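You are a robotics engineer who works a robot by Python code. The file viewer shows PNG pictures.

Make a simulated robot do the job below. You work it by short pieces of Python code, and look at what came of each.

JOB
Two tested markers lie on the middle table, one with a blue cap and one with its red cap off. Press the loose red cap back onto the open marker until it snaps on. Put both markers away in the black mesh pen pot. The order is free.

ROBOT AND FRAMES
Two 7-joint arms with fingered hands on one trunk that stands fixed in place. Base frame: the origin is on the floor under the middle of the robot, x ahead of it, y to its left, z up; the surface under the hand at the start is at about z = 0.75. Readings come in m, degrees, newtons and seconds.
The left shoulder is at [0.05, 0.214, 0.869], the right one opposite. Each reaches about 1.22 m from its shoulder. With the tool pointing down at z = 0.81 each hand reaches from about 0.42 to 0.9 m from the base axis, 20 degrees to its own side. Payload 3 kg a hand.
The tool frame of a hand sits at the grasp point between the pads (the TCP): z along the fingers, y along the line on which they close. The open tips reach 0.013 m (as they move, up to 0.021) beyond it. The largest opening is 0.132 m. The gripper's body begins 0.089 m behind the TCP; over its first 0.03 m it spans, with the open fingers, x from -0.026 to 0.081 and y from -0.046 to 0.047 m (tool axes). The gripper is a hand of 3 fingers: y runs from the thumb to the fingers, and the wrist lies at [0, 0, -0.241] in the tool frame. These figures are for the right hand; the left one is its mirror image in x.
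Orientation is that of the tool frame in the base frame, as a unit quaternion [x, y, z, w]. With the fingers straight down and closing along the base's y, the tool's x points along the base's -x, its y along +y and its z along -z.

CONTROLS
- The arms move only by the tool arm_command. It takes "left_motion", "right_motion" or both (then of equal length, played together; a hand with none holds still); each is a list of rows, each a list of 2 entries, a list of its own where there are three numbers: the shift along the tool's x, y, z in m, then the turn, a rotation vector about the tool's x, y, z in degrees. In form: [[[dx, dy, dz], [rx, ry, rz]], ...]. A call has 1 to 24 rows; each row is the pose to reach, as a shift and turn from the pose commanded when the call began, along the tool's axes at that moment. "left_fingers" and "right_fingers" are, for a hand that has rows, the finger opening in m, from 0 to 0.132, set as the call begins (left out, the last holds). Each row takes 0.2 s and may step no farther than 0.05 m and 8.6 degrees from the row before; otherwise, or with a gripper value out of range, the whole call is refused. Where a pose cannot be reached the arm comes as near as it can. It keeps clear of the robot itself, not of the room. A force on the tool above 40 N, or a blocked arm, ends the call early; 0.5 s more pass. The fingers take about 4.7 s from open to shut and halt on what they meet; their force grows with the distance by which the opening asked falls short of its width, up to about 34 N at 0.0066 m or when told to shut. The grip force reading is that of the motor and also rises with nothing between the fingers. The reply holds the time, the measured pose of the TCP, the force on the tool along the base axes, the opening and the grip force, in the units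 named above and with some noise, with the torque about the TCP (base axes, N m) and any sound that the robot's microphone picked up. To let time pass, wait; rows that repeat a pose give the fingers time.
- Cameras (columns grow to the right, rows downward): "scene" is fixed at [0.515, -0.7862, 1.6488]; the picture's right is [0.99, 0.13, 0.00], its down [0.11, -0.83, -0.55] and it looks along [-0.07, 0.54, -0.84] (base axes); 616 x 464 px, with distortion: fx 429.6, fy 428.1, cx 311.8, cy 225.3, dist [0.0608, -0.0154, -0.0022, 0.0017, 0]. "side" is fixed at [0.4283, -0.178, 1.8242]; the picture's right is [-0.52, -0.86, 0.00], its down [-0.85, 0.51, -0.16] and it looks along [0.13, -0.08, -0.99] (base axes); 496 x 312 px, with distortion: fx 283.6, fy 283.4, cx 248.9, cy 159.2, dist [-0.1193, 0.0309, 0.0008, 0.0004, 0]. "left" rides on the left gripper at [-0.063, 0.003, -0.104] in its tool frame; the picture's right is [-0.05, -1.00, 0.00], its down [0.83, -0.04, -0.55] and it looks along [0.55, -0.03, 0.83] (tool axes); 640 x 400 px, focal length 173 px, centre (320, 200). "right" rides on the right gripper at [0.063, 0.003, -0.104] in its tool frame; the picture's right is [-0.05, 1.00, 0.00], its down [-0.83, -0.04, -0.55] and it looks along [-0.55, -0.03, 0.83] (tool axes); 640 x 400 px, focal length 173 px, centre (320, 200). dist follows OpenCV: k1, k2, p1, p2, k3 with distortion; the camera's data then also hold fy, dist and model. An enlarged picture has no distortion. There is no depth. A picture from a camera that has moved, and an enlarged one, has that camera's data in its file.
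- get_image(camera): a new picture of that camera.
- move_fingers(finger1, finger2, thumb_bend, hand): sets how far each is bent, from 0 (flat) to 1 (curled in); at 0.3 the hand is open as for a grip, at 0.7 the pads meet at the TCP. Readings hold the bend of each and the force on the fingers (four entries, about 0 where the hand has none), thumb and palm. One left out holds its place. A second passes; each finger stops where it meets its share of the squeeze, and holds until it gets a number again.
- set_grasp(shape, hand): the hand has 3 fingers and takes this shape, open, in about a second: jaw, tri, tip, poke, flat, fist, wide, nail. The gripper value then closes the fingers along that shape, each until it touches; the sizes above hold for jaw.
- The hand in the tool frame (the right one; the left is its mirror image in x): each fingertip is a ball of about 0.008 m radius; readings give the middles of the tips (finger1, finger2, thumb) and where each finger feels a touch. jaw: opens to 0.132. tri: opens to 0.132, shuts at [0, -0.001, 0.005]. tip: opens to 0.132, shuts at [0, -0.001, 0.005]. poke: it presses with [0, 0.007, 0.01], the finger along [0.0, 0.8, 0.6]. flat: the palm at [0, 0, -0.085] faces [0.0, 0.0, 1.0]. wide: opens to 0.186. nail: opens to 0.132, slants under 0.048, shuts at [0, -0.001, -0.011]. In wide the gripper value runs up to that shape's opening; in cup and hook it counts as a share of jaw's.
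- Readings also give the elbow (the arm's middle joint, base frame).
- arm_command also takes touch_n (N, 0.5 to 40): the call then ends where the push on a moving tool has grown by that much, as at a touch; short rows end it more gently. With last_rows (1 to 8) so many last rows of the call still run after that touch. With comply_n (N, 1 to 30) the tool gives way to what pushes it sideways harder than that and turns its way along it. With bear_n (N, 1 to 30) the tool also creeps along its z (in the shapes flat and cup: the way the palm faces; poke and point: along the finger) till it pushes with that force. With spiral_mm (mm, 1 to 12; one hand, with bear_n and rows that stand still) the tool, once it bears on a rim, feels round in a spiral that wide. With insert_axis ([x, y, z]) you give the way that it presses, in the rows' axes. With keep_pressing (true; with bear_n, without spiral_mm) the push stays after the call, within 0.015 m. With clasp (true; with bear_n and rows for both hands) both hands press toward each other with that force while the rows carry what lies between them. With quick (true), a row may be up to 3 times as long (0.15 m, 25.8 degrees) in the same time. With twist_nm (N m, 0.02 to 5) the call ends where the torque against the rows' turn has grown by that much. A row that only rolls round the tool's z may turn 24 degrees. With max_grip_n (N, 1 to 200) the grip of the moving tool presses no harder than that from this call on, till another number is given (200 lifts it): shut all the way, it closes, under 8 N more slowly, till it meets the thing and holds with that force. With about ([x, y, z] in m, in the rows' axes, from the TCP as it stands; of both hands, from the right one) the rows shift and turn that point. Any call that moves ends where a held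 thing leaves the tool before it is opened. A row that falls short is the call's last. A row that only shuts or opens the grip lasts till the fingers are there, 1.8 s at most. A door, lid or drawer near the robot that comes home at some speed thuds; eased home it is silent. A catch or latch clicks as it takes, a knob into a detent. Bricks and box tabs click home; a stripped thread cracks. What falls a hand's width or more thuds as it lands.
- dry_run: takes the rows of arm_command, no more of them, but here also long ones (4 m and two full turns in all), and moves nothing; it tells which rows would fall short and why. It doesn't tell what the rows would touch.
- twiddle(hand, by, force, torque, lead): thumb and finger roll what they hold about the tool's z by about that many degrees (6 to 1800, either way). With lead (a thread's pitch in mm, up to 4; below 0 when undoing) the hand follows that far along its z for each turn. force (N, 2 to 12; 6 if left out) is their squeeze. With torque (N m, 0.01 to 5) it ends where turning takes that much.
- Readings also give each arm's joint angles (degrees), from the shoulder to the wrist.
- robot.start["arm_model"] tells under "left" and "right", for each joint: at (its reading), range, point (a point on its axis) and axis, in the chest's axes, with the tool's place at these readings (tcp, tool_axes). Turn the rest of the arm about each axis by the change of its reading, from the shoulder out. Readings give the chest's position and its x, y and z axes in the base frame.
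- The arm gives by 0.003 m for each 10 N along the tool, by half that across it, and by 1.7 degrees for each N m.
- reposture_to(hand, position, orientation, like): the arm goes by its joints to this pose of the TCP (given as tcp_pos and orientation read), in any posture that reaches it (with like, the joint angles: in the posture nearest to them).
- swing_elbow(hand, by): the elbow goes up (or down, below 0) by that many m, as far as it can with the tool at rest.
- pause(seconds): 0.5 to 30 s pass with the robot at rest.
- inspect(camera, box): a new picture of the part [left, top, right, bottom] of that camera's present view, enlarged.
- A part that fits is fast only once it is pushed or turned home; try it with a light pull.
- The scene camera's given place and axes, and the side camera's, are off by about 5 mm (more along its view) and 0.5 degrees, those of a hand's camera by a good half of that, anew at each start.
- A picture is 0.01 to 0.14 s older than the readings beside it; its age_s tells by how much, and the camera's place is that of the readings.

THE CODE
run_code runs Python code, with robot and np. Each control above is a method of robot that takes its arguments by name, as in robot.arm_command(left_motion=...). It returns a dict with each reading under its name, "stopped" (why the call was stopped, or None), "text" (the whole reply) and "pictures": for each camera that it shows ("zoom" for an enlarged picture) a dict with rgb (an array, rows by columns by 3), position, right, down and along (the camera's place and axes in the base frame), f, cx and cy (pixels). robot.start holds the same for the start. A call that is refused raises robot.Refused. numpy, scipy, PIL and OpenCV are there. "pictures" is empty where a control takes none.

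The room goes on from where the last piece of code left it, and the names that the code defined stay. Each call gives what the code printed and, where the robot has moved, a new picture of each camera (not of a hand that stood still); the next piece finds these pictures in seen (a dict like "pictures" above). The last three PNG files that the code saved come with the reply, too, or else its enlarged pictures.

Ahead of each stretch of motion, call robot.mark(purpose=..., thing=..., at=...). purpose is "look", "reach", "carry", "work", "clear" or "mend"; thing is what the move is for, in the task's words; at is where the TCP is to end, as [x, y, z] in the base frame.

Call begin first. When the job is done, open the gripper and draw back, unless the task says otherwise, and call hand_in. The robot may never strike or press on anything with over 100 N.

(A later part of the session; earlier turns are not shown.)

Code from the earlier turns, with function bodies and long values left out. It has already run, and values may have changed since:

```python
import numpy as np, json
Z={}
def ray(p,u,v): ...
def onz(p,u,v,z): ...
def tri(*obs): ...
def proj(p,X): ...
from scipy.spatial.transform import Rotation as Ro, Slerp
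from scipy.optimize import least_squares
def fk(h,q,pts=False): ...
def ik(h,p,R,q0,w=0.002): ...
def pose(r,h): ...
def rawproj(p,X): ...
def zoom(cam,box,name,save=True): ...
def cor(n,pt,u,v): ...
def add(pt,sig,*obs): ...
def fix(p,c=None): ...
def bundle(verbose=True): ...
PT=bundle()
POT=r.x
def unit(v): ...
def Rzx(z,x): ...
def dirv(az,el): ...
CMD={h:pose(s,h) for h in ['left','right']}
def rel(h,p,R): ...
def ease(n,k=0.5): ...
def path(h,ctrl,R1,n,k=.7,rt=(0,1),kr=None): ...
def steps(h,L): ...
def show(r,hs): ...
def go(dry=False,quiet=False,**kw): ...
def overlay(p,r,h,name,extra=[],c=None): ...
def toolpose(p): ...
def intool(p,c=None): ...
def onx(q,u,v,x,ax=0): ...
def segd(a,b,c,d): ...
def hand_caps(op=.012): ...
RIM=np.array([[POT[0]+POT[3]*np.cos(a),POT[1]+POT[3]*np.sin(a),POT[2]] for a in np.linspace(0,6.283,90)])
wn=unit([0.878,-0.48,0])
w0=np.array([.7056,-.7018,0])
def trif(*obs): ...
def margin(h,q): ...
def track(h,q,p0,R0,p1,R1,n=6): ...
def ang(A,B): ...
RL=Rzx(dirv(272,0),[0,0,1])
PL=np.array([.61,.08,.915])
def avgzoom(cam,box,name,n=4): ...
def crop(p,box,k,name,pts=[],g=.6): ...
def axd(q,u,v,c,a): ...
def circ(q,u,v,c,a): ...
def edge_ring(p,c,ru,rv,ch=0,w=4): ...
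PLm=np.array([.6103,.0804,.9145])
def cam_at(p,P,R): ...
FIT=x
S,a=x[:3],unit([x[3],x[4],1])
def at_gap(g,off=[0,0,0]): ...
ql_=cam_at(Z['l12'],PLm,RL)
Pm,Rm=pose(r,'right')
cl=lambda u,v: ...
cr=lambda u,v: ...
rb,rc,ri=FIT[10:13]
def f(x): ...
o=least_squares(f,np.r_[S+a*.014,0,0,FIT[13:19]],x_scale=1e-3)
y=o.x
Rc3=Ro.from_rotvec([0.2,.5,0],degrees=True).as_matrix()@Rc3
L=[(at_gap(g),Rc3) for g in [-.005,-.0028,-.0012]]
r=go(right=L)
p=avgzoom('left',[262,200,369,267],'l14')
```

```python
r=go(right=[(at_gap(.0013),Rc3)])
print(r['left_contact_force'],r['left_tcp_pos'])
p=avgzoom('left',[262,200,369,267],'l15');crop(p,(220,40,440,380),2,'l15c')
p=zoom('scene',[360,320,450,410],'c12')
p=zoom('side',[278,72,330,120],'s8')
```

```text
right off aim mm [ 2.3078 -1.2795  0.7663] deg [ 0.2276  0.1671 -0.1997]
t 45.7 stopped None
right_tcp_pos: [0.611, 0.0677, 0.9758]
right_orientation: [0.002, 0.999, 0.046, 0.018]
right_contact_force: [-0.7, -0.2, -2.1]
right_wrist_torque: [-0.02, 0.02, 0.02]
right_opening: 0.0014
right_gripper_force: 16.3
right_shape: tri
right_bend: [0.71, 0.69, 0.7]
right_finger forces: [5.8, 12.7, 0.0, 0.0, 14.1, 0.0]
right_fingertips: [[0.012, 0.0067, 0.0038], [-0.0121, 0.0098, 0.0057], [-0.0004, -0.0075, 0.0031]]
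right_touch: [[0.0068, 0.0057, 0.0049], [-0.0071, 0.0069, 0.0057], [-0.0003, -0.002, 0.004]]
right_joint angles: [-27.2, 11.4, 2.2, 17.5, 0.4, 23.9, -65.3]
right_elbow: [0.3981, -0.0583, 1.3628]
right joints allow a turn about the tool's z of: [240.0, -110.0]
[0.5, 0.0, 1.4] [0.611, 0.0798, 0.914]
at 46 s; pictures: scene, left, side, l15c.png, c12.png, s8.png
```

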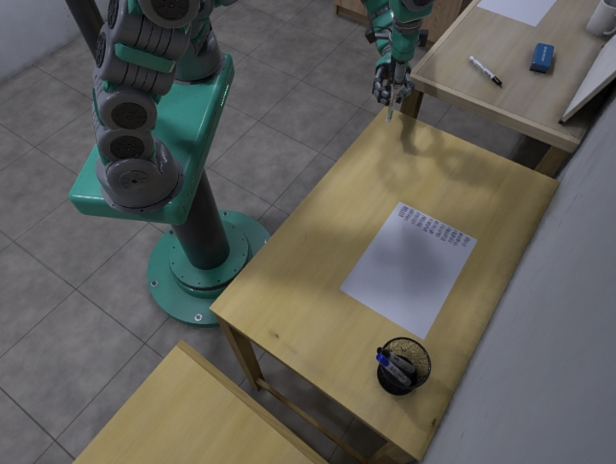

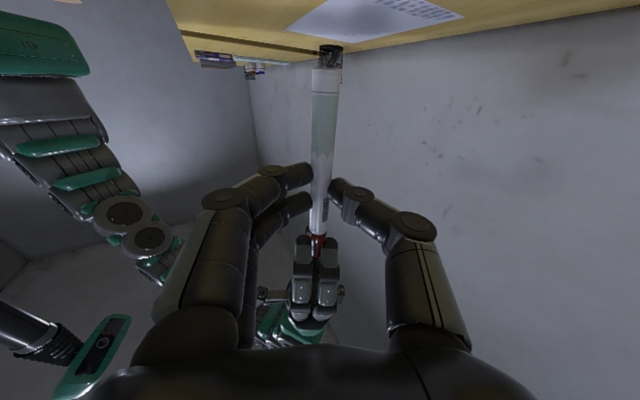

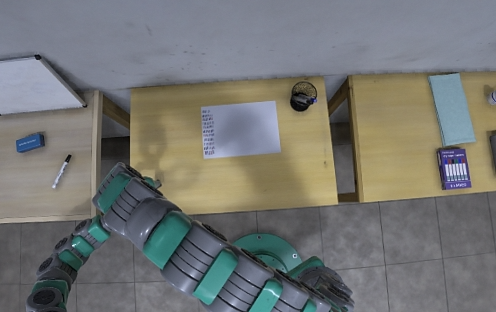

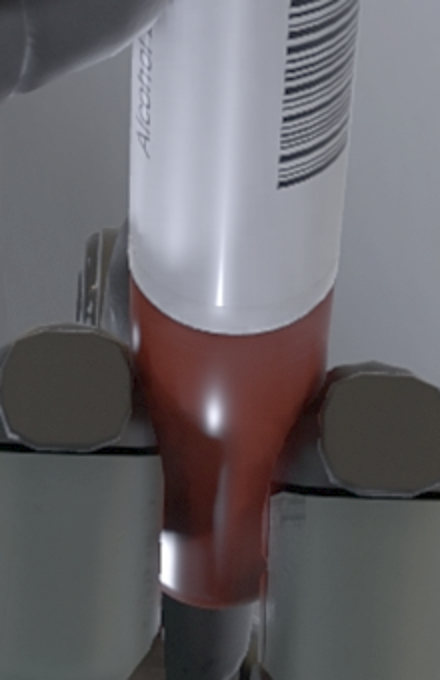

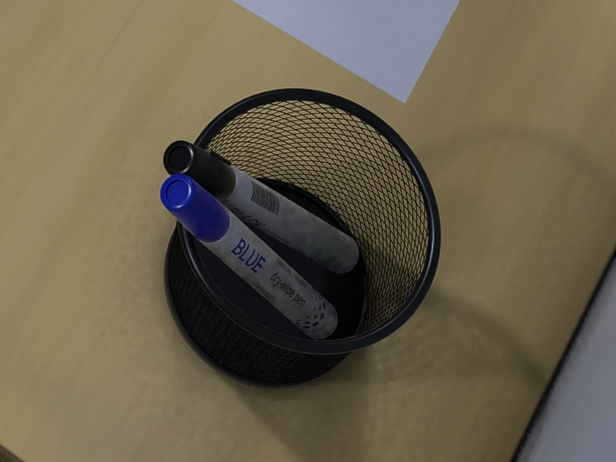

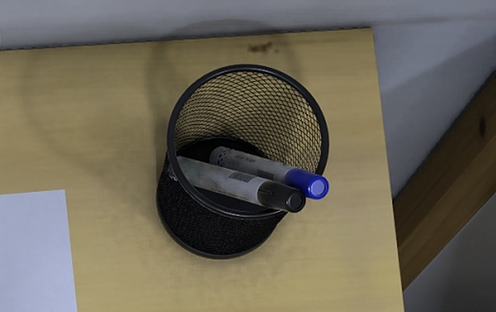

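```python
KT=trif(('c12',179,158),('s8',295,201))[0];KB=onz(fix(Z['c12']),343,257,.759)
BT=trif(('c12',177,191),('s8',317,187))[0];BB=trif(('c12',320,323),('s8',218,157))
print(KT,KB,np.linalg.norm(KT-KB),BT,BB,np.linalg.norm(BT-BB[0]));BB=BB[0]
print([np.linalg.norm(onz(fix(Z['c12']),u,v,.752)[:2]-POT[:2]).round(4) for u,v in [(164,275),(198,354),(275,387),(340,362)]],[np.linalg.norm(onz(fix(Z['s8']),u,v,.752)[:2]-POT[:2]).round(4) for u,v in [(156,200),(220,259),(178,244),(265,241)]])
best=[]
for dx in np.arange(-.03,.0301,.002):
    for dy in np.arange(-.03,.0301,.002):
        c=POT[:2]+[dx,dy];A=np.r_[c,.757];B=np.r_[c,.89]
        best.append((min(segd(A,B,KB,KT)-.015,segd(A,B,BB,BT)-.015,.037-np.hypot(dx,dy)-.0075),dx,dy))
best.sort(reverse=True);print(np.array(best[:8]));print(np.array([b for b in best if b[2]<0][:4]))
```

```text
[ 0.6107 -0.548   0.8736] [ 0.6899 -0.543   0.759 ] 0.13937669755298232 [ 0.6101 -0.5611  0.8785] (array([ 0.6825, -0.5684,  0.7556]), array([0.0008, 0.0008])) 0.14279899378406494
[np.float64(0.0395), np.float64(0.0391), np.float64(0.0388), np.float64(0.0395)] [np.float64(0.0397), np.float64(0.0395), np.float64(0.0398), np.float64(0.0396)]
[[ 0.0015 -0.01    0.026 ]
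 [ 0.0015  0.     -0.028 ]
 [ 0.0015  0.      0.028 ]
 [ 0.0014 -0.002  -0.028 ]
 [ 0.0014  0.002  -0.028 ]
 [ 0.0014 -0.002   0.028 ]
 [ 0.0014  0.002   0.028 ]
 [ 0.0013 -0.008   0.026 ]]
[[ 0.0015  0.     -0.028 ]
 [ 0.0014 -0.002  -0.028 ]
 [ 0.0014  0.002  -0.028 ]
 [ 0.0012 -0.004  -0.028 ]]
at 46 s; pictures: none, as the robot has not moved
```

```python
from scipy.optimize import minimize
def segd2(a,b,c,d):
    A=np.linspace(a,b,120);u=d-c;t=np.clip((A-c)@u/(u@u),0,1);return np.linalg.norm(A-c-t[:,None]*u,axis=1).min()
def clear(v):
    A=np.r_[POT[:2]+v[:2],.757];u=unit([v[2],v[3],1]);B=A+u*.2
    X=np.linspace(A,A+u*.092/u[2],20);w=(.0378+(X[:,2]-.753)/.094*.0052-np.linalg.norm(X[:,:2]-POT[:2],axis=1)-.0076).min()
    return np.array([segd2(A,B,KB,KT)-.015,segd2(A,B,BB,BT)-.015,w])
for v0 in [[-.008,.023,0,.08],[0,-.024,0,-.08],[-.02,.01,.2,.2],[-.02,-.015,.2,-.2],[.01,.024,-.2,.05]]:
  for lam in [.002,.02]:
    o=minimize(lambda v:-clear(v*[.01,.01,.1,.1]).min()+lam*.01*(v[2]**2+v[3]**2),np.array(v0)/[.01,.01,.1,.1]+.01,method='Nelder-Mead',options=dict(maxiter=1500,xatol=1e-3,fatol=1e-7,initial_simplex=np.array(v0)/[.01,.01,.1,.1]+np.vstack([np.zeros(4),np.eye(4)*.5])))
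    v=o.x*[.01,.01,.1,.1];print(v,clear(v)*1000)
```

```text
[-0.0036  0.0263  0.0042  0.0562] [ 3.885  24.3413  3.8849]
[-0.004   0.0263  0.046   0.0582] [ 3.801  24.4461  3.801 ]
[-0.0032 -0.027  -0.0028 -0.0553] [24.6837  3.1883  3.1883]
[-0.0051 -0.0267 -0.0058 -0.0552] [24.3724  3.2357  3.2357]
[-0.0078  0.0256  0.1053  0.0672] [ 3.6549 24.0904  3.655 ]
[-0.0016  0.0266  0.0174  0.0559] [ 3.8625 24.6873  3.7294]
[-0.0058 -0.0266 -0.018  -0.0526] [24.1292  3.229   3.229 ]
[-0.0052 -0.0267 -0.0077 -0.0548] [24.3366  3.2353  3.2353]
[-0.0039  0.0262 -0.0144  0.0537] [ 3.8899 24.1847  3.8898]
[-0.004   0.0262 -0.0121  0.0541] [ 3.8903 24.1813  3.8903]
at 46 s; pictures: none, as the robot has not moved
```

```python
mS=Rc3.T@(S-at_gap(-.001));aR=Rc3.T@a;mB=mS-aR*.1102
back=PL-RL[:,2]*.06
robot.mark(purpose='clear',thing='red marker',at=[float(v) for v in back])
LL=[(PL-RL[:,2]*d,RL) for d in [0,0,0,.003,.012,.026,.041,.053,.06]]
r=go(left=LL,left_fingers=0.065)
print(r['right_finger forces'],r['right_contact_force'],r['right_tcp_pos'])
p=zoom('right',[268,120,375,227],'r21',False);overlay(p,r,'right','r21',[])
```

```text
left off aim mm [ 1.194   0.9366 -3.2   ] deg [ 0.1146  0.002  -0.2813]
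t 49.1 stopped None
left_tcp_pos: [0.6091, 0.1409, 0.9118]
left_orientation: [0.508, -0.493, 0.507, 0.492]
left_contact_force: [-0.4, 1.1, -0.7]
left_wrist_torque: [-0.01, 0.02, 0.0]
left_opening: 0.0645
left_gripper_force: 0.0
left_shape: jaw
left_bend: [0.51, 0.51, 0.5]
left_finger forces: [0.0, 0.0, 0.1, 0.1, 0.0, 0.1]
left_fingertips: [[-0.012, 0.0398, 0.0046], [0.012, 0.0396, 0.0053], [-0.0006, -0.0414, 0.0038]]
left_joint angles: [0.4, 20.1, 26.3, 19.2, 39.1, 33.2, 128.0]
left_elbow: [0.4476, 0.447, 1.1089]
left joints allow a turn about the tool's z of: [300.0, -50.0]
[5.4, 12.8, 0.0, 0.0, 14.2, 0.1] [0.3, 0.7, -0.1] [0.6095, 0.0673, 0.9772]
at 49 s; pictures: scene, left, side, r21.png
```

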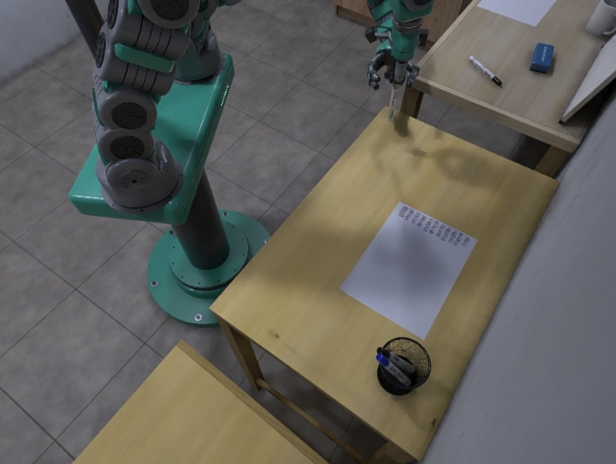

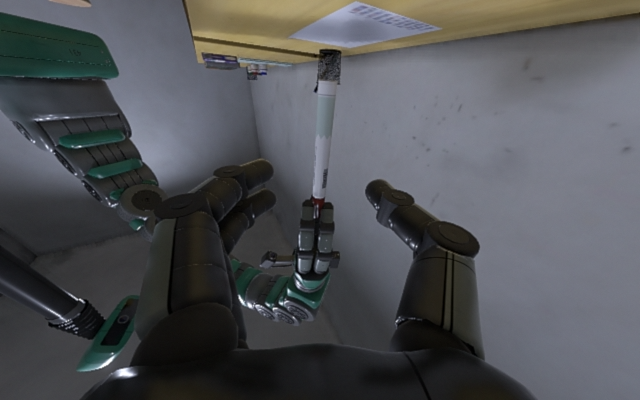

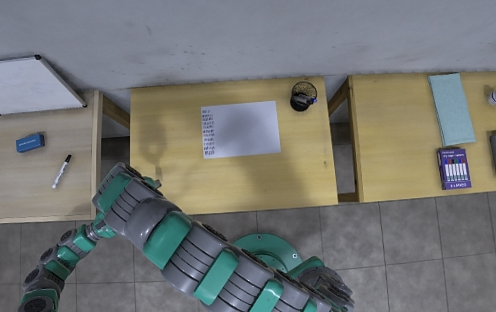

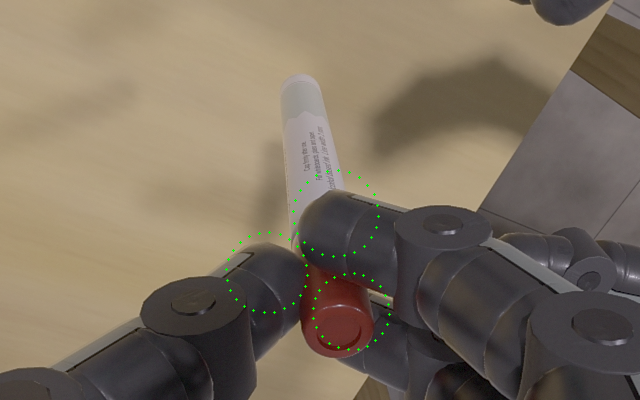

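```python
B0=CMD['right'][0]+Rc3@mB;S0=CMD['right'][0]+Rc3@mS
p=zoom('left',[230,70,420,215],'l16',False);overlay(p,r,'right','l16',list(np.linspace(B0,S0,6)))
p=zoom('scene',[360,80,424,128],'c17',False);overlay(p,r,'right','c17',list(np.linspace(B0,S0,6)))
overlay(Z['r21'],r,'right','r21',list(np.linspace(B0,S0,6)))
```

```text
at 49 s; pictures: l16.png, c17.png, r21.png
```

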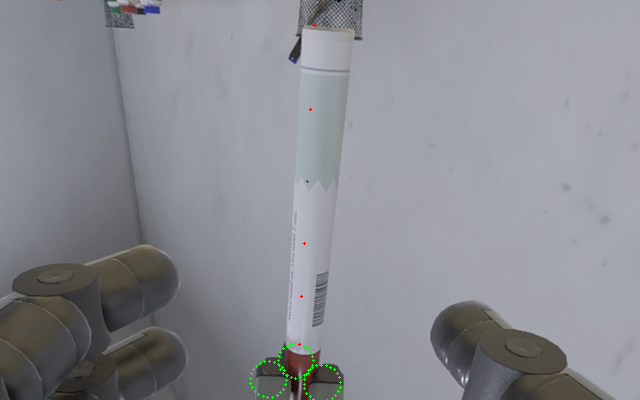

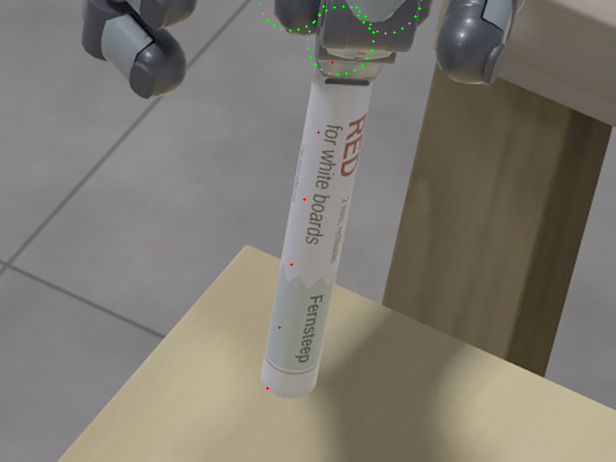

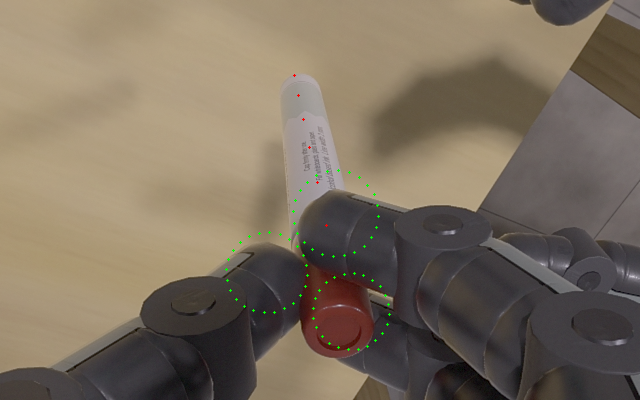

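```python
B1,e=trif(('l16',329,29),('c17',289,379),('r21',300,92));print(B1-B0,e)
S1=S0+[.0022,.0005,0];a1=unit(S1-B1)
mB=Rc3.T@(B1-CMD['right'][0]);aR=Rc3.T@a1
uu=unit([0,.056,1]);A0=np.r_[POT[:2]+[-.004,.0263],.757]
Rd=Ro.from_rotvec(np.cross(a1,uu)).as_matrix()@Rc3
def at_depth(d): return A0+uu*d-Rd@mB
Hh=at_depth(.108);c0=CMD['right'][0]
L=path('right',[c0+[0,-.15,.03],Hh+[0,.12,.045],Hh+[0,.005,.03],Hh],Rd,22,k=.8)
print(steps('right',L),Hh,(w0-(Hh-Rd[:,2]*.241))@wn)
print(np.array([p_+R_@mB for p_,R_ in L])[-9:])
robot.mark(purpose='carry',thing='red marker',at=[float(v) for v in at_depth(0)])
r=go(right=L)
p=zoom('right',[258,95,385,185],'r22',False);overlay(p,r,'right','r22',list(RIM)+[A0+uu*d for d in [0,.05,.09,.108]])
p=zoom('scene',[360,310,470,400],'c18',False);overlay(p,r,'right','c18',list(RIM)+[A0+uu*d for d in [0,.05,.09,.108,.16,.218]])
p=zoom('side',[268,55,340,120],'s9',False);overlay(p,r,'right','s9',list(RIM)+[A0+uu*d for d in [0,.05,.09,.108,.16,.218]])
```

```text
[0.0053 0.0019 0.0013] [0.0012 0.0007 0.0006]
(np.float64(0.05172894896514455), np.float64(0.2841408414714819)) [ 0.653  -0.5204  0.994 ] 0.13391106260146526
[[ 0.6535 -0.4417  0.8903]
 [ 0.6551 -0.468   0.8877]
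 [ 0.656  -0.488   0.8843]
 [ 0.6565 -0.5022  0.8804]
 [ 0.6567 -0.5118  0.8764]
 [ 0.6567 -0.5176  0.8725]
 [ 0.6567 -0.5207  0.8691]
 [ 0.6566 -0.5222  0.8665]
 [ 0.6565 -0.5227  0.8648]]
Traceback (most recent call last):
  File "code49", line 13, in <module>
    r=go(right=L)
  File "code11", line 25, in go
    r=robot.arm_command(**a,**kw);LAST[0]=r
Refused: row 8 steps farther than a row can; nothing moved
at 49 s; pictures: scene, side
```

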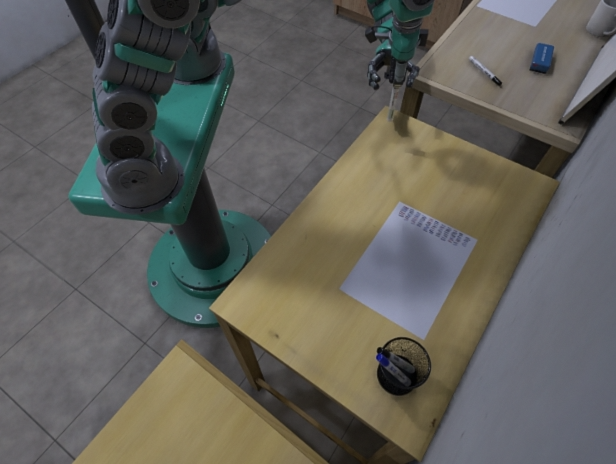

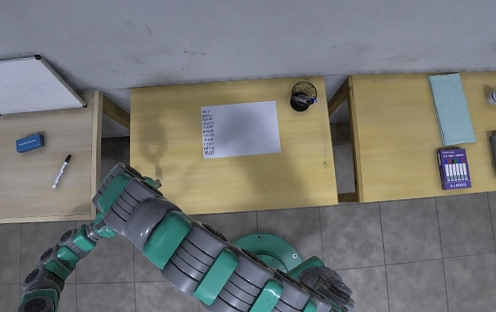

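```python
L=path('right',[c0+[0,-.15,.03],Hh+[0,.16,.045],Hh+[0,.01,.03],Hh],Rd,24,k=.75)
print(steps('right',L))
robot.mark(purpose='carry',thing='red marker',at=[float(v) for v in at_depth(0)])
r=go(right=L)
p=zoom('right',[258,95,385,185],'r22',False);overlay(p,r,'right','r22',list(RIM)+[A0+uu*d for d in [0,.05,.09,.108]])
p=zoom('scene',[360,310,470,400],'c18',False);overlay(p,r,'right','c18',list(RIM)+[A0+uu*d for d in [0,.05,.09,.108,.16,.218]])
p=zoom('side',[268,55,340,120],'s9',False);overlay(p,r,'right','s9',list(RIM)+[A0+uu*d for d in [0,.05,.09,.108,.16,.218]])
```

```text
(np.float64(0.04471662843677865), np.float64(0.25593115577132736))
right off aim mm [ 1.1276 -1.1915 -0.0606] deg [ 0.4062 -0.2553 -0.0212]
t 54.2 stopped None
right_tcp_pos: [0.6541, -0.5216, 0.9939]
right_orientation: [0.001, 1.0, 0.011, 0.008]
right_contact_force: [-0.2, -0.3, -0.8]
right_wrist_torque: [0.0, -0.03, 0.02]
right_opening: 0.0017
right_gripper_force: 16.0
right_shape: tri
right_bend: [0.71, 0.7, 0.7]
right_finger forces: [5.8, 14.5, 0.1, 0.0, 15.2, 0.0]
right_fingertips: [[0.0118, 0.0063, 0.0038], [-0.012, 0.0092, 0.0037], [-0.0004, -0.0077, 0.0037]]
right_touch: [[0.0065, 0.0059, 0.0032], [-0.0064, 0.0057, 0.0054], [-0.0008, -0.0018, 0.0045]]
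right_joint angles: [1.3, 15.6, 16.7, 7.9, -21.0, 32.0, -119.2]
right_elbow: [0.4342, -0.4053, 1.3177]
right joints allow a turn about the tool's z of: [300.0, -50.0]
at 54 s; pictures: scene, right, left, side, r22.png, c18.png, s9.png
```

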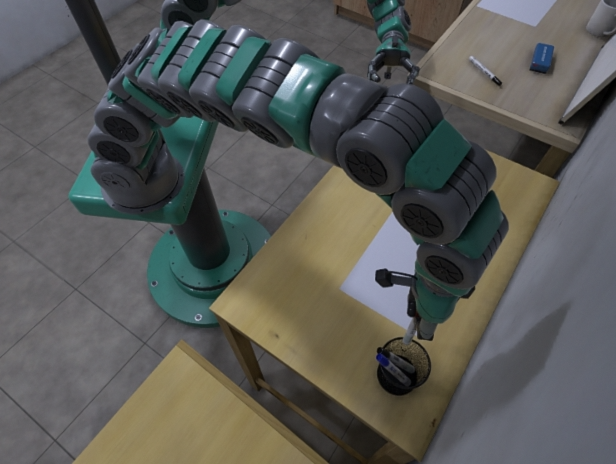

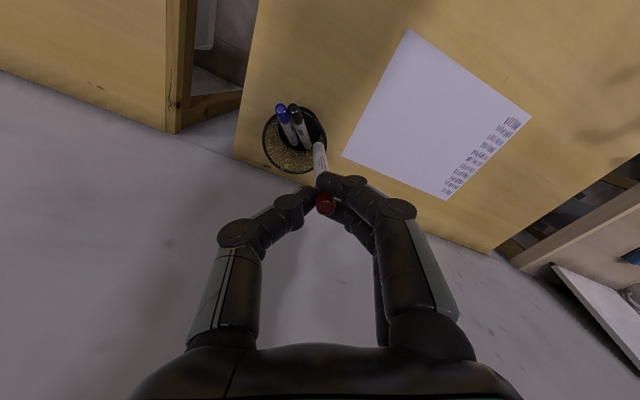

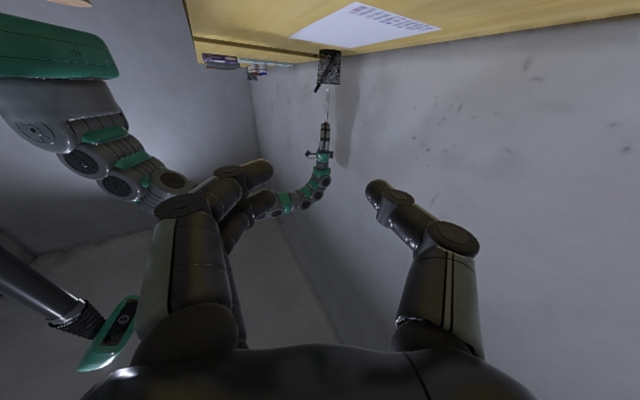

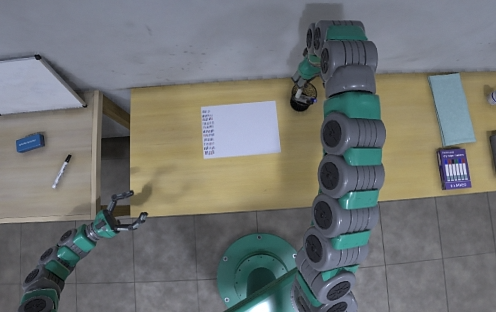

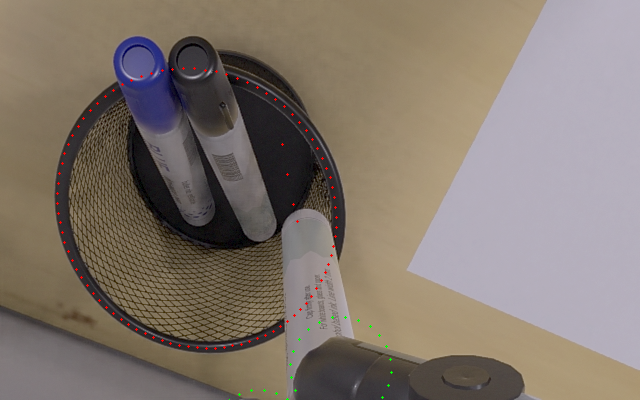

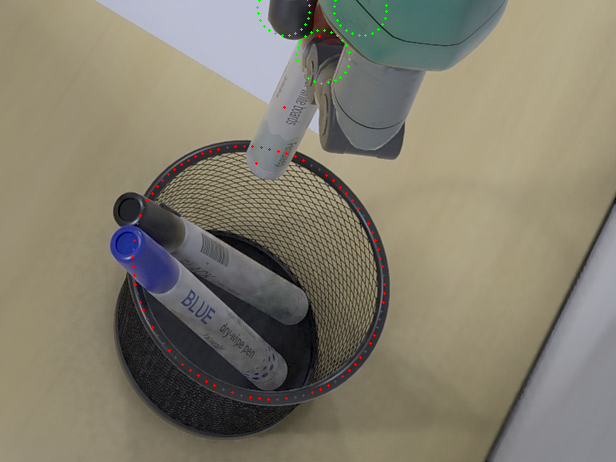

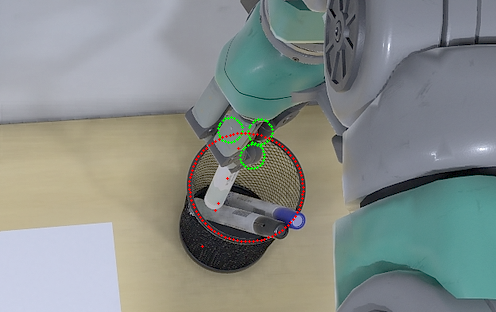

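```python
B2,e=trif(('r22',304,231),('c18',267,159),('s9',213,201));off=B2-(A0+uu*.108);print(off,e)
corr=np.array([-.0035,-.0018,0])
L=[(at_depth(d)+corr*k,Rd) for d,k in [(.104,.6),(.096,1),(.084,1),(.069,1),(.053,1),(.038,1),(.026,1),(.017,1),(.012,1)]]
r=go(right=L)
p=zoom('right',[235,105,405,225],'r23')
p=zoom('scene',[360,315,470,405],'c19')
p=zoom('left',[300,35,360,105],'l17')
```

```text
[ 0.0037  0.0023 -0.0013] [0.0003 0.0003 0.0001]
right off aim mm [-0.2724 -2.0239  1.0893] deg [ 0.2915 -0.3698 -0.0227]
t 56.5 stopped None
right_tcp_pos: [0.6492, -0.5296, 0.8992]
right_orientation: [0.001, 1.0, 0.01, 0.009]
right_contact_force: [-0.9, 0.2, -0.4]
right_wrist_torque: [0.02, 0.0, 0.03]
right_opening: 0.0017
right_gripper_force: 15.6
right_shape: tri
right_bend: [0.71, 0.7, 0.7]
right_finger forces: [5.7, 14.1, 0.0, 0.0, 15.0, 0.0]
right_fingertips: [[0.0118, 0.0063, 0.0038], [-0.012, 0.0092, 0.0037], [-0.0004, -0.0077, 0.0037]]
right_touch: [[0.006, 0.0059, 0.004], [-0.0076, 0.0071, 0.0054], [-0.0002, -0.0028, 0.004]]
right_joint angles: [3.0, 16.1, 18.3, 11.5, -22.4, 26.7, -117.9]
right_elbow: [0.4376, -0.4249, 1.2739]
right joints allow a turn about the tool's z of: [310.0, -50.0]
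at 57 s; pictures: scene, right, side, r23.png, c19.png, l17.png
```

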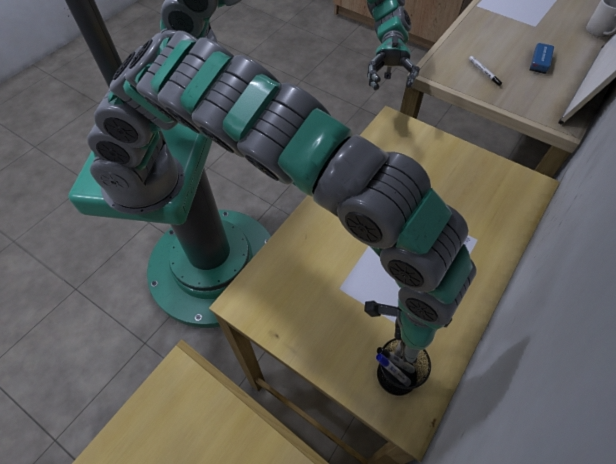

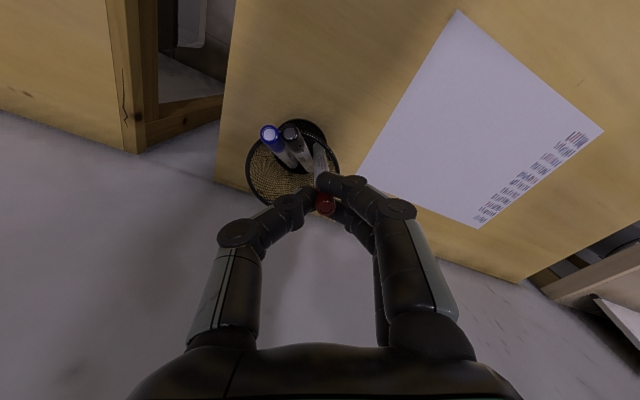

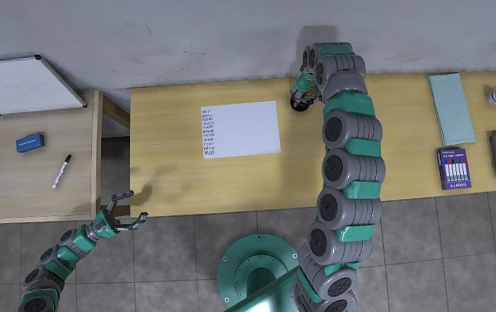

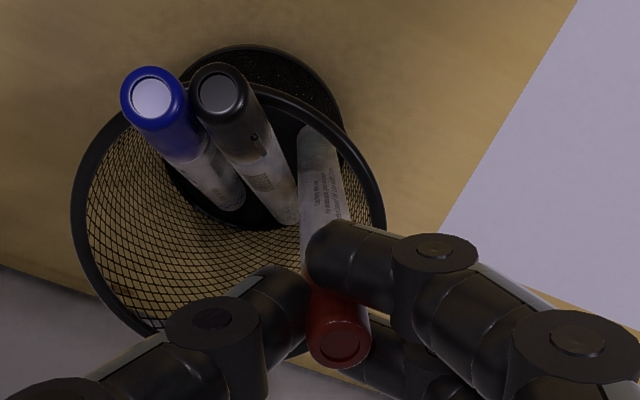

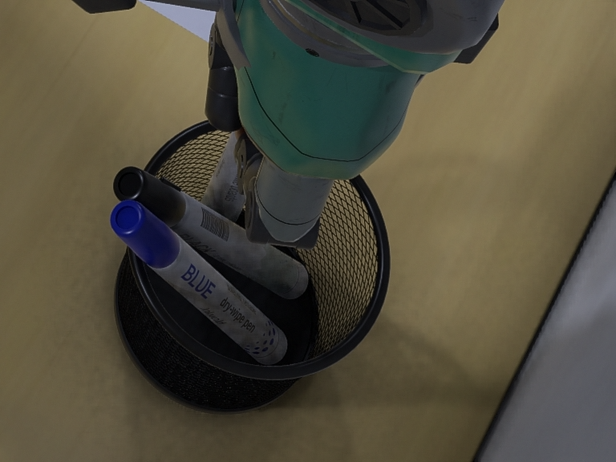

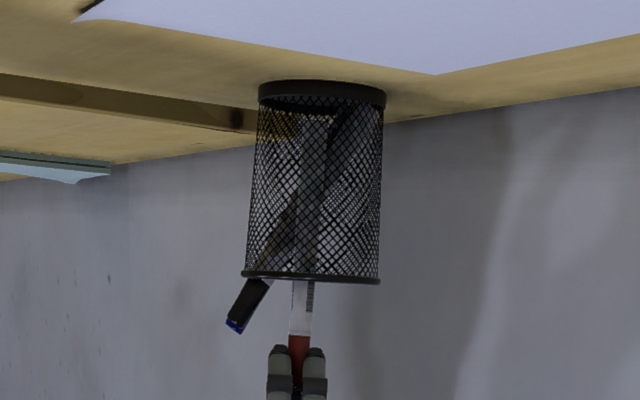

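```python
L=[(at_depth(d)+corr,Rd) for d in [.007,.003,0,-.002,-.004,-.006,-.008]]
r=go(right=L,touch_n=1.5)
p=zoom('right',[235,105,405,225],'r23')
```

```text
right off aim mm [2.9276 0.0943 4.358 ] deg [ 0.4061 -0.3699 -0.0221]
t 58.4 stopped stopped in row 6 (right hand): the force on the tool changed by as much as was asked; the commanded pose now lies on the row's line, as far along as the tool got
right_tcp_pos: [0.6524, -0.5286, 0.8825]
right_orientation: [0.001, 1.0, 0.011, 0.009]
right_contact_force: [0.6, -0.2, 0.4]
right_wrist_torque: [0.0, -0.02, 0.02]
right_opening: 0.0017
right_gripper_force: 16.1
right_shape: tri
right_bend: [0.71, 0.7, 0.7]
right_finger forces: [5.9, 14.3, 0.1, 0.0, 14.9, 0.1]
right_fingertips: [[0.0118, 0.0063, 0.0038], [-0.012, 0.0092, 0.0037], [-0.0004, -0.0077, 0.0037]]
right_touch: [[0.0065, 0.0057, 0.004], [-0.0071, 0.006, 0.0055], [-0.001, -0.0022, 0.0041]]
right_joint angles: [3.1, 16.3, 18.5, 11.8, -22.3, 26.1, -117.8]
right_elbow: [0.4411, -0.4302, 1.2656]
right joints allow a turn about the tool's z of: [300.0, -50.0]
stopped in row 6 (right hand): the force on the tool changed by as much as was asked; the commanded pose now lies on the row's line, as far along as the tool got
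at 58 s; pictures: scene, right, side, r23.png
```

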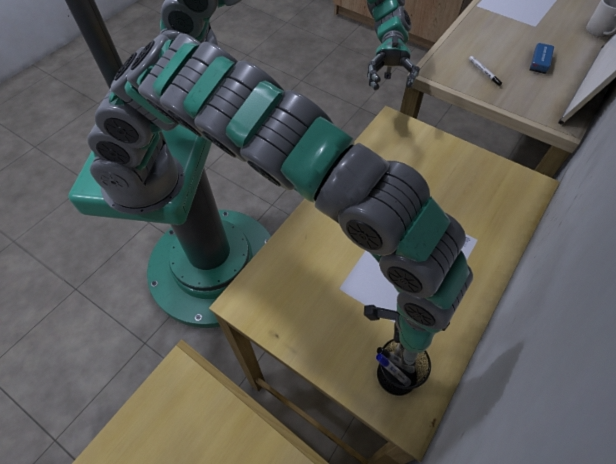

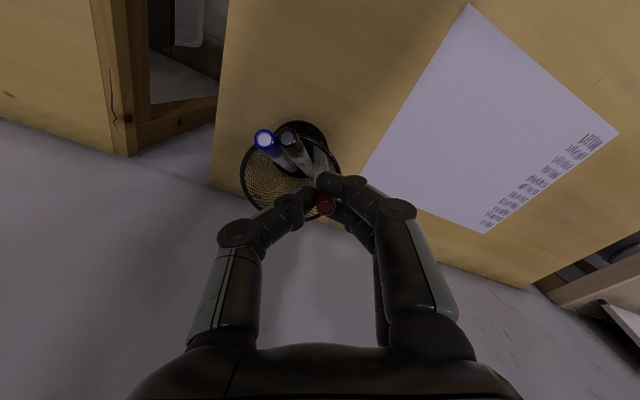

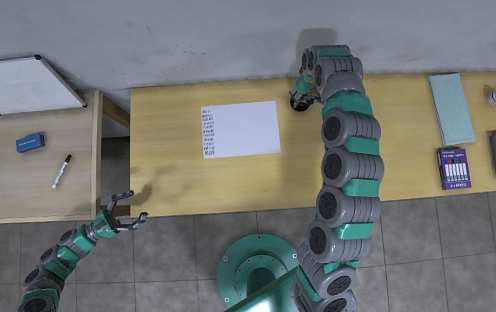

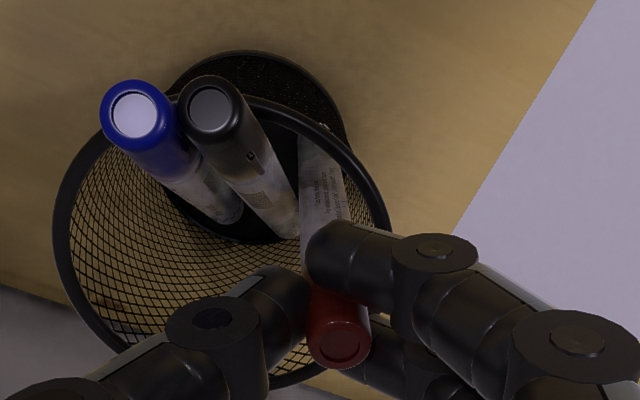

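```python
up=CMD['right'][0]+[-.07,.035,.17]
robot.mark(purpose='clear',thing='red marker',at=[float(v) for v in up])
r=go(right=[CMD['right']],right_fingers=0.03)
p=zoom('right',[235,115,405,235],'r24',False);overlay(p,r,'right','r24',[])
p=zoom('left',[300,35,360,105],'l17')
```

```text
right off aim mm [ 0.   0.1 -0.1] deg [0. 0. 0.]
t 60.9 stopped None
right_tcp_pos: [0.6524, -0.5285, 0.8824]
right_orientation: [0.001, 1.0, 0.011, 0.009]
right_contact_force: [0.2, -0.1, 0.0]
right_mean force: [0.08, -0.11, 0.57]
right_wrist_torque: [0.0, 0.0, -0.01]
right_opening: 0.0294
right_gripper_force: 0.0
right_shape: tri
right_bend: [0.61, 0.6, 0.61]
right_finger forces: [2.3, 2.2, 0.0, 0.0, 0.0, 0.0]
right_fingertips: [[0.0116, 0.0215, 0.0051], [-0.0121, 0.0236, 0.005], [-0.0005, -0.0241, 0.0041]]
right_touch: [[0.0052, 0.0208, 0.0051], [-0.0065, 0.0208, 0.0047], -]
right_joint angles: [3.1, 16.3, 18.5, 11.9, -22.3, 26.1, -117.8]
right_elbow: [0.4411, -0.4302, 1.2656]
right joints allow a turn about the tool's z of: [300.0, -50.0]
at 61 s; pictures: scene, right, side, r24.png, l17.png
```

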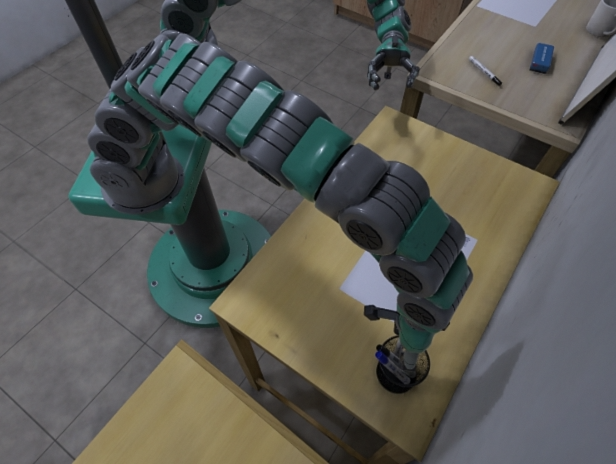

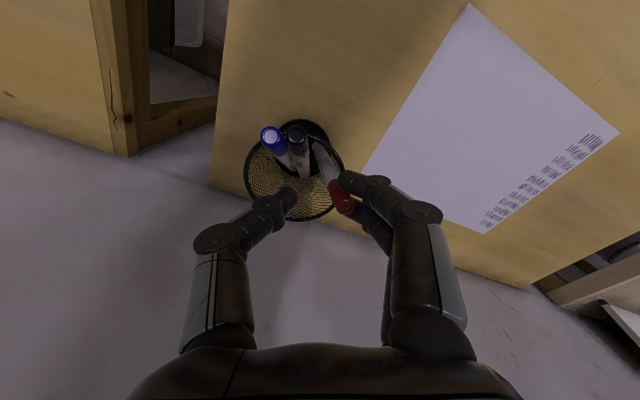

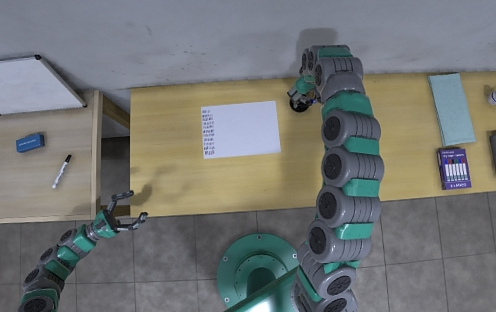

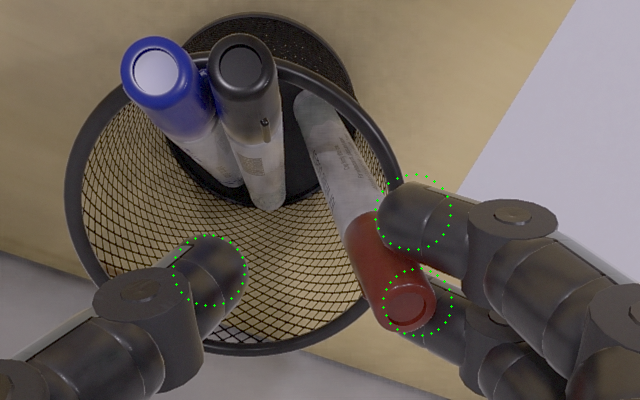

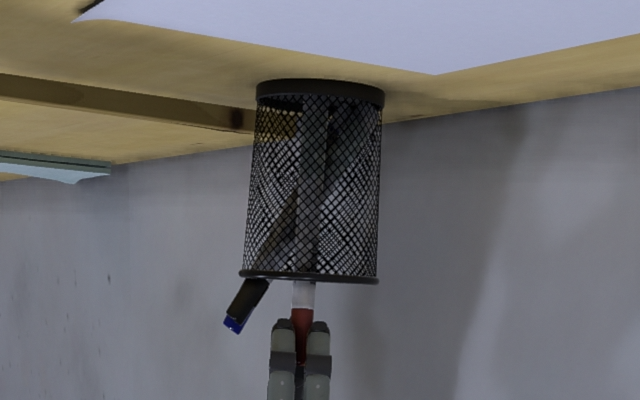

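```python
robot.mark(purpose='clear',thing='red marker',at=[float(v) for v in CMD['right'][0]])
r=robot.move_fingers(finger1=0.68,finger2=0.52,hand='right');show(r,['right'])
p=zoom('right',[235,115,405,235],'r25',False);overlay(p,r,'right','r25',[])
p=zoom('left',[300,35,360,105],'l17')
p=zoom('scene',[360,315,470,405],'c19')
```

```text
t 62.1 stopped None
right_tcp_pos: [0.6525, -0.5285, 0.8824]
right_orientation: [0.001, 1.0, 0.011, 0.009]
right_contact_force: [0.1, 0.1, -0.4]
right_mean force: [0.07, 0.19, -0.03]
right_wrist_torque: [-0.01, 0.03, 0.03]
right_opening: 0.0276
right_gripper_force: 0.0
right_shape: fingers
right_bend: [0.64, 0.52, 0.61]
right_finger forces: [0.0, 0.1, 0.0, 0.0, 0.0, 0.0]
right_fingertips: [[0.0119, 0.0175, 0.0061], [-0.0121, 0.0381, 0.0047], [-0.0005, -0.0241, 0.0041]]
right_joint angles: [3.1, 16.3, 18.5, 11.9, -22.3, 26.1, -117.8]
right_elbow: [0.442, -0.4288, 1.2643]
at 63 s; pictures: scene, side, r25.png, l17.png, c19.png
```

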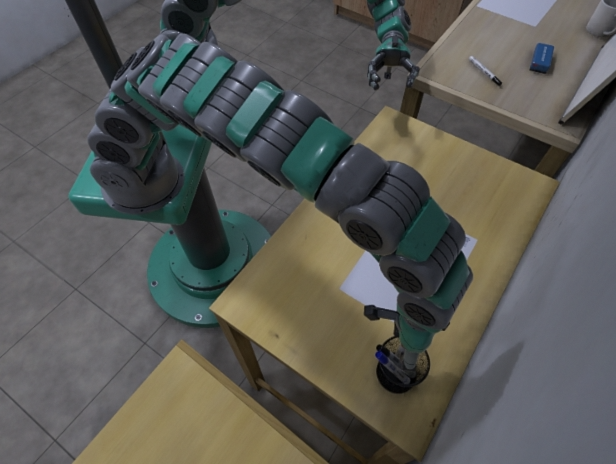

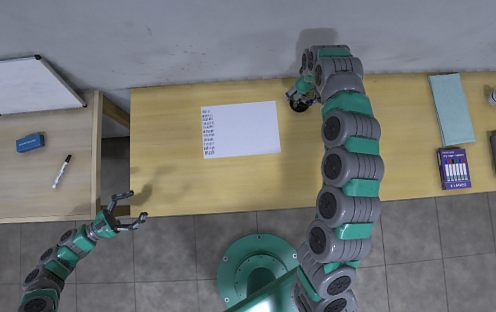

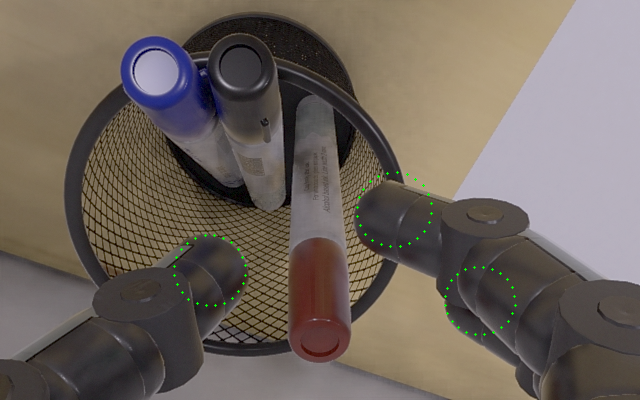

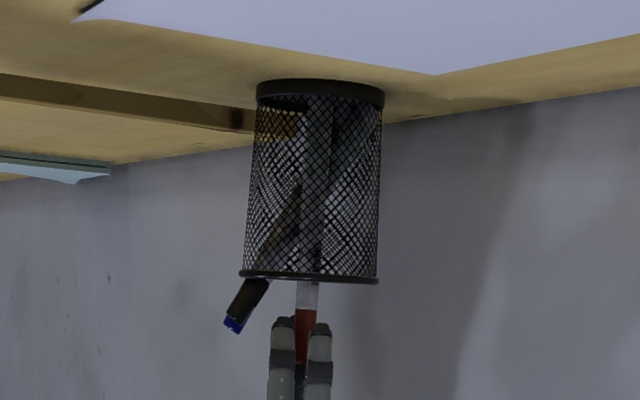

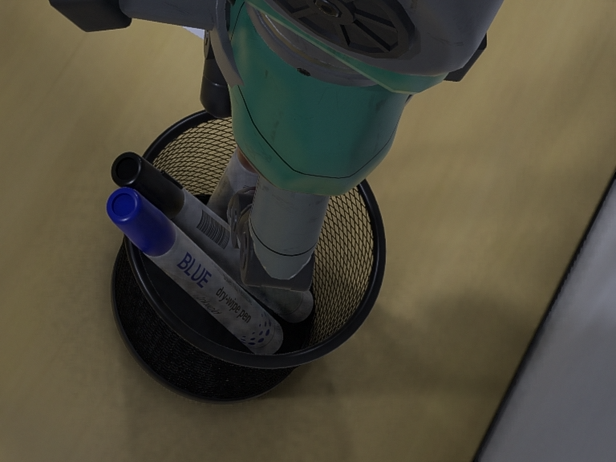

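```python
c0=CMD['right'][0];up=c0+[-.06,.10,.15]
robot.mark(purpose='clear',thing='red marker',at=[float(v) for v in up])
r=go(right=path('right',[c0+[0,0,.07],c0+[-.005,.01,.13],up],CMD['right'][1],11,k=.8),right_fingers=0.08)
p=zoom('scene',[360,315,460,405],'c20')
p=zoom('left',[300,35,360,105],'l18')
p=zoom('side',[278,68,334,120],'s10')
```

```text
right off aim mm [-0.7 -0.8 -0.3] deg [-0.3422  0.4599 -0.1126]
t 65.5 stopped None
right_tcp_pos: [0.5917, -0.4294, 1.0322]
right_orientation: [0.002, 1.0, 0.008, 0.005]
right_contact_force: [0.2, 0.1, -0.1]
right_wrist_torque: [0.03, 0.0, 0.01]
right_opening: 0.079
right_gripper_force: 0.1
right_shape: tri
right_bend: [0.46, 0.46, 0.47]
right_finger forces: [0.0, 0.1, 0.0, 0.0, 0.1, 0.0]
right_fingertips: [[0.012, 0.0475, 0.0045], [-0.0119, 0.047, 0.0065], [0.0002, -0.0497, 0.0055]]
right_joint angles: [3.5, 9.0, 13.7, 16.0, -23.2, 28.7, -105.1]
right_elbow: [0.355, -0.3721, 1.3883]
right joints allow a turn about the tool's z of: [290.0, -70.0]
at 65 s; pictures: scene, right, side, c20.png, l18.png, s10.png
```

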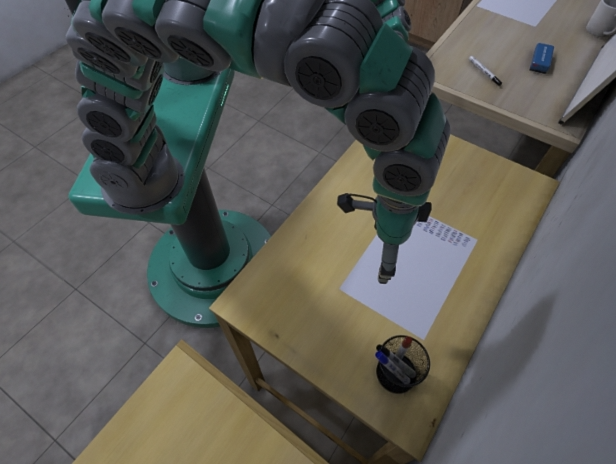

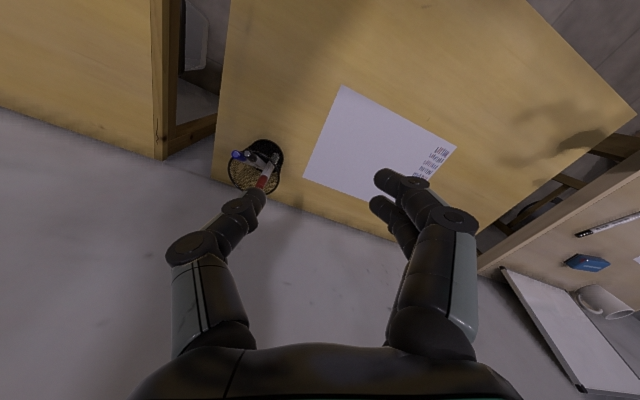

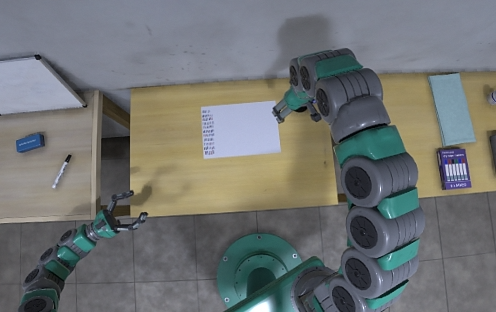

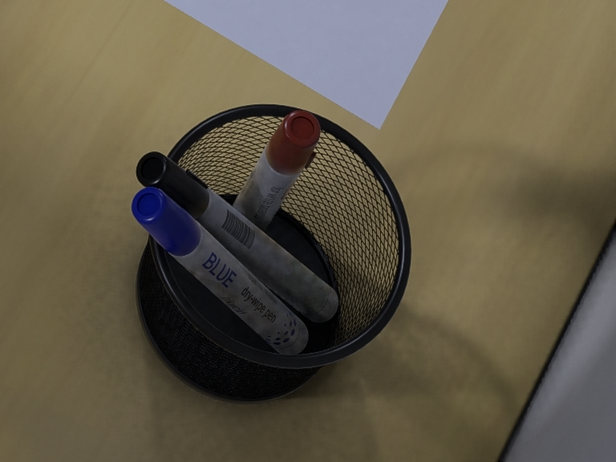

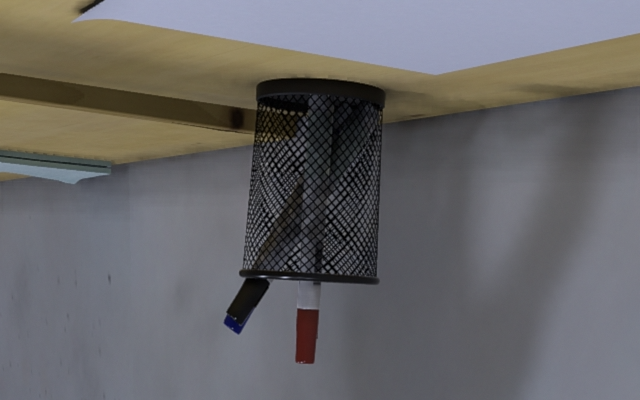

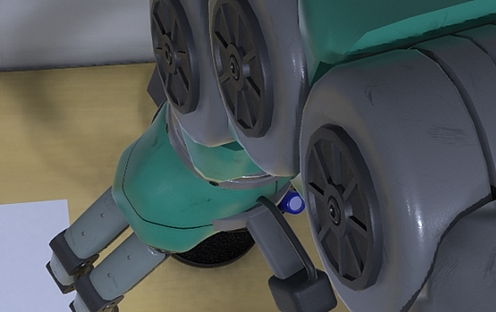

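```python
pts=[(270,109),(406,240),(300,361),(200,322),(370,158),(205,128),(378,322)]
o=least_squares(lambda v:[np.linalg.norm(onz(fix(Z['c20']),u,w,POT[2])[:2]-v[:2])-v[2] for u,w in pts],[.66,-.555,.045]);print(o.x,(o.x[:2]-POT[:2])*1000)
print('red top',trif(('c20',302,127),('l18',305,361)))
print('black top',trif(('c20',152,168),('l18',234,320))[0]-PT['ktop'])
p=zoom('right',[215,132,305,200],'r26')
```

```text
[ 0.6594 -0.5511  0.0447] [-1.0985  3.9464]
red top (array([ 0.6589, -0.5265,  0.8887]), array([0.0004, 0.0004]))
black top [ 0.0003  0.0095 -0.0094]
at 65 s; pictures: r26.png
```

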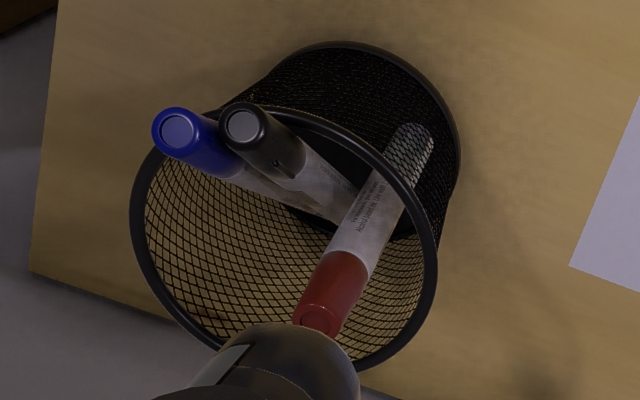

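Request:
hand_in()

```text
Handed in.
```

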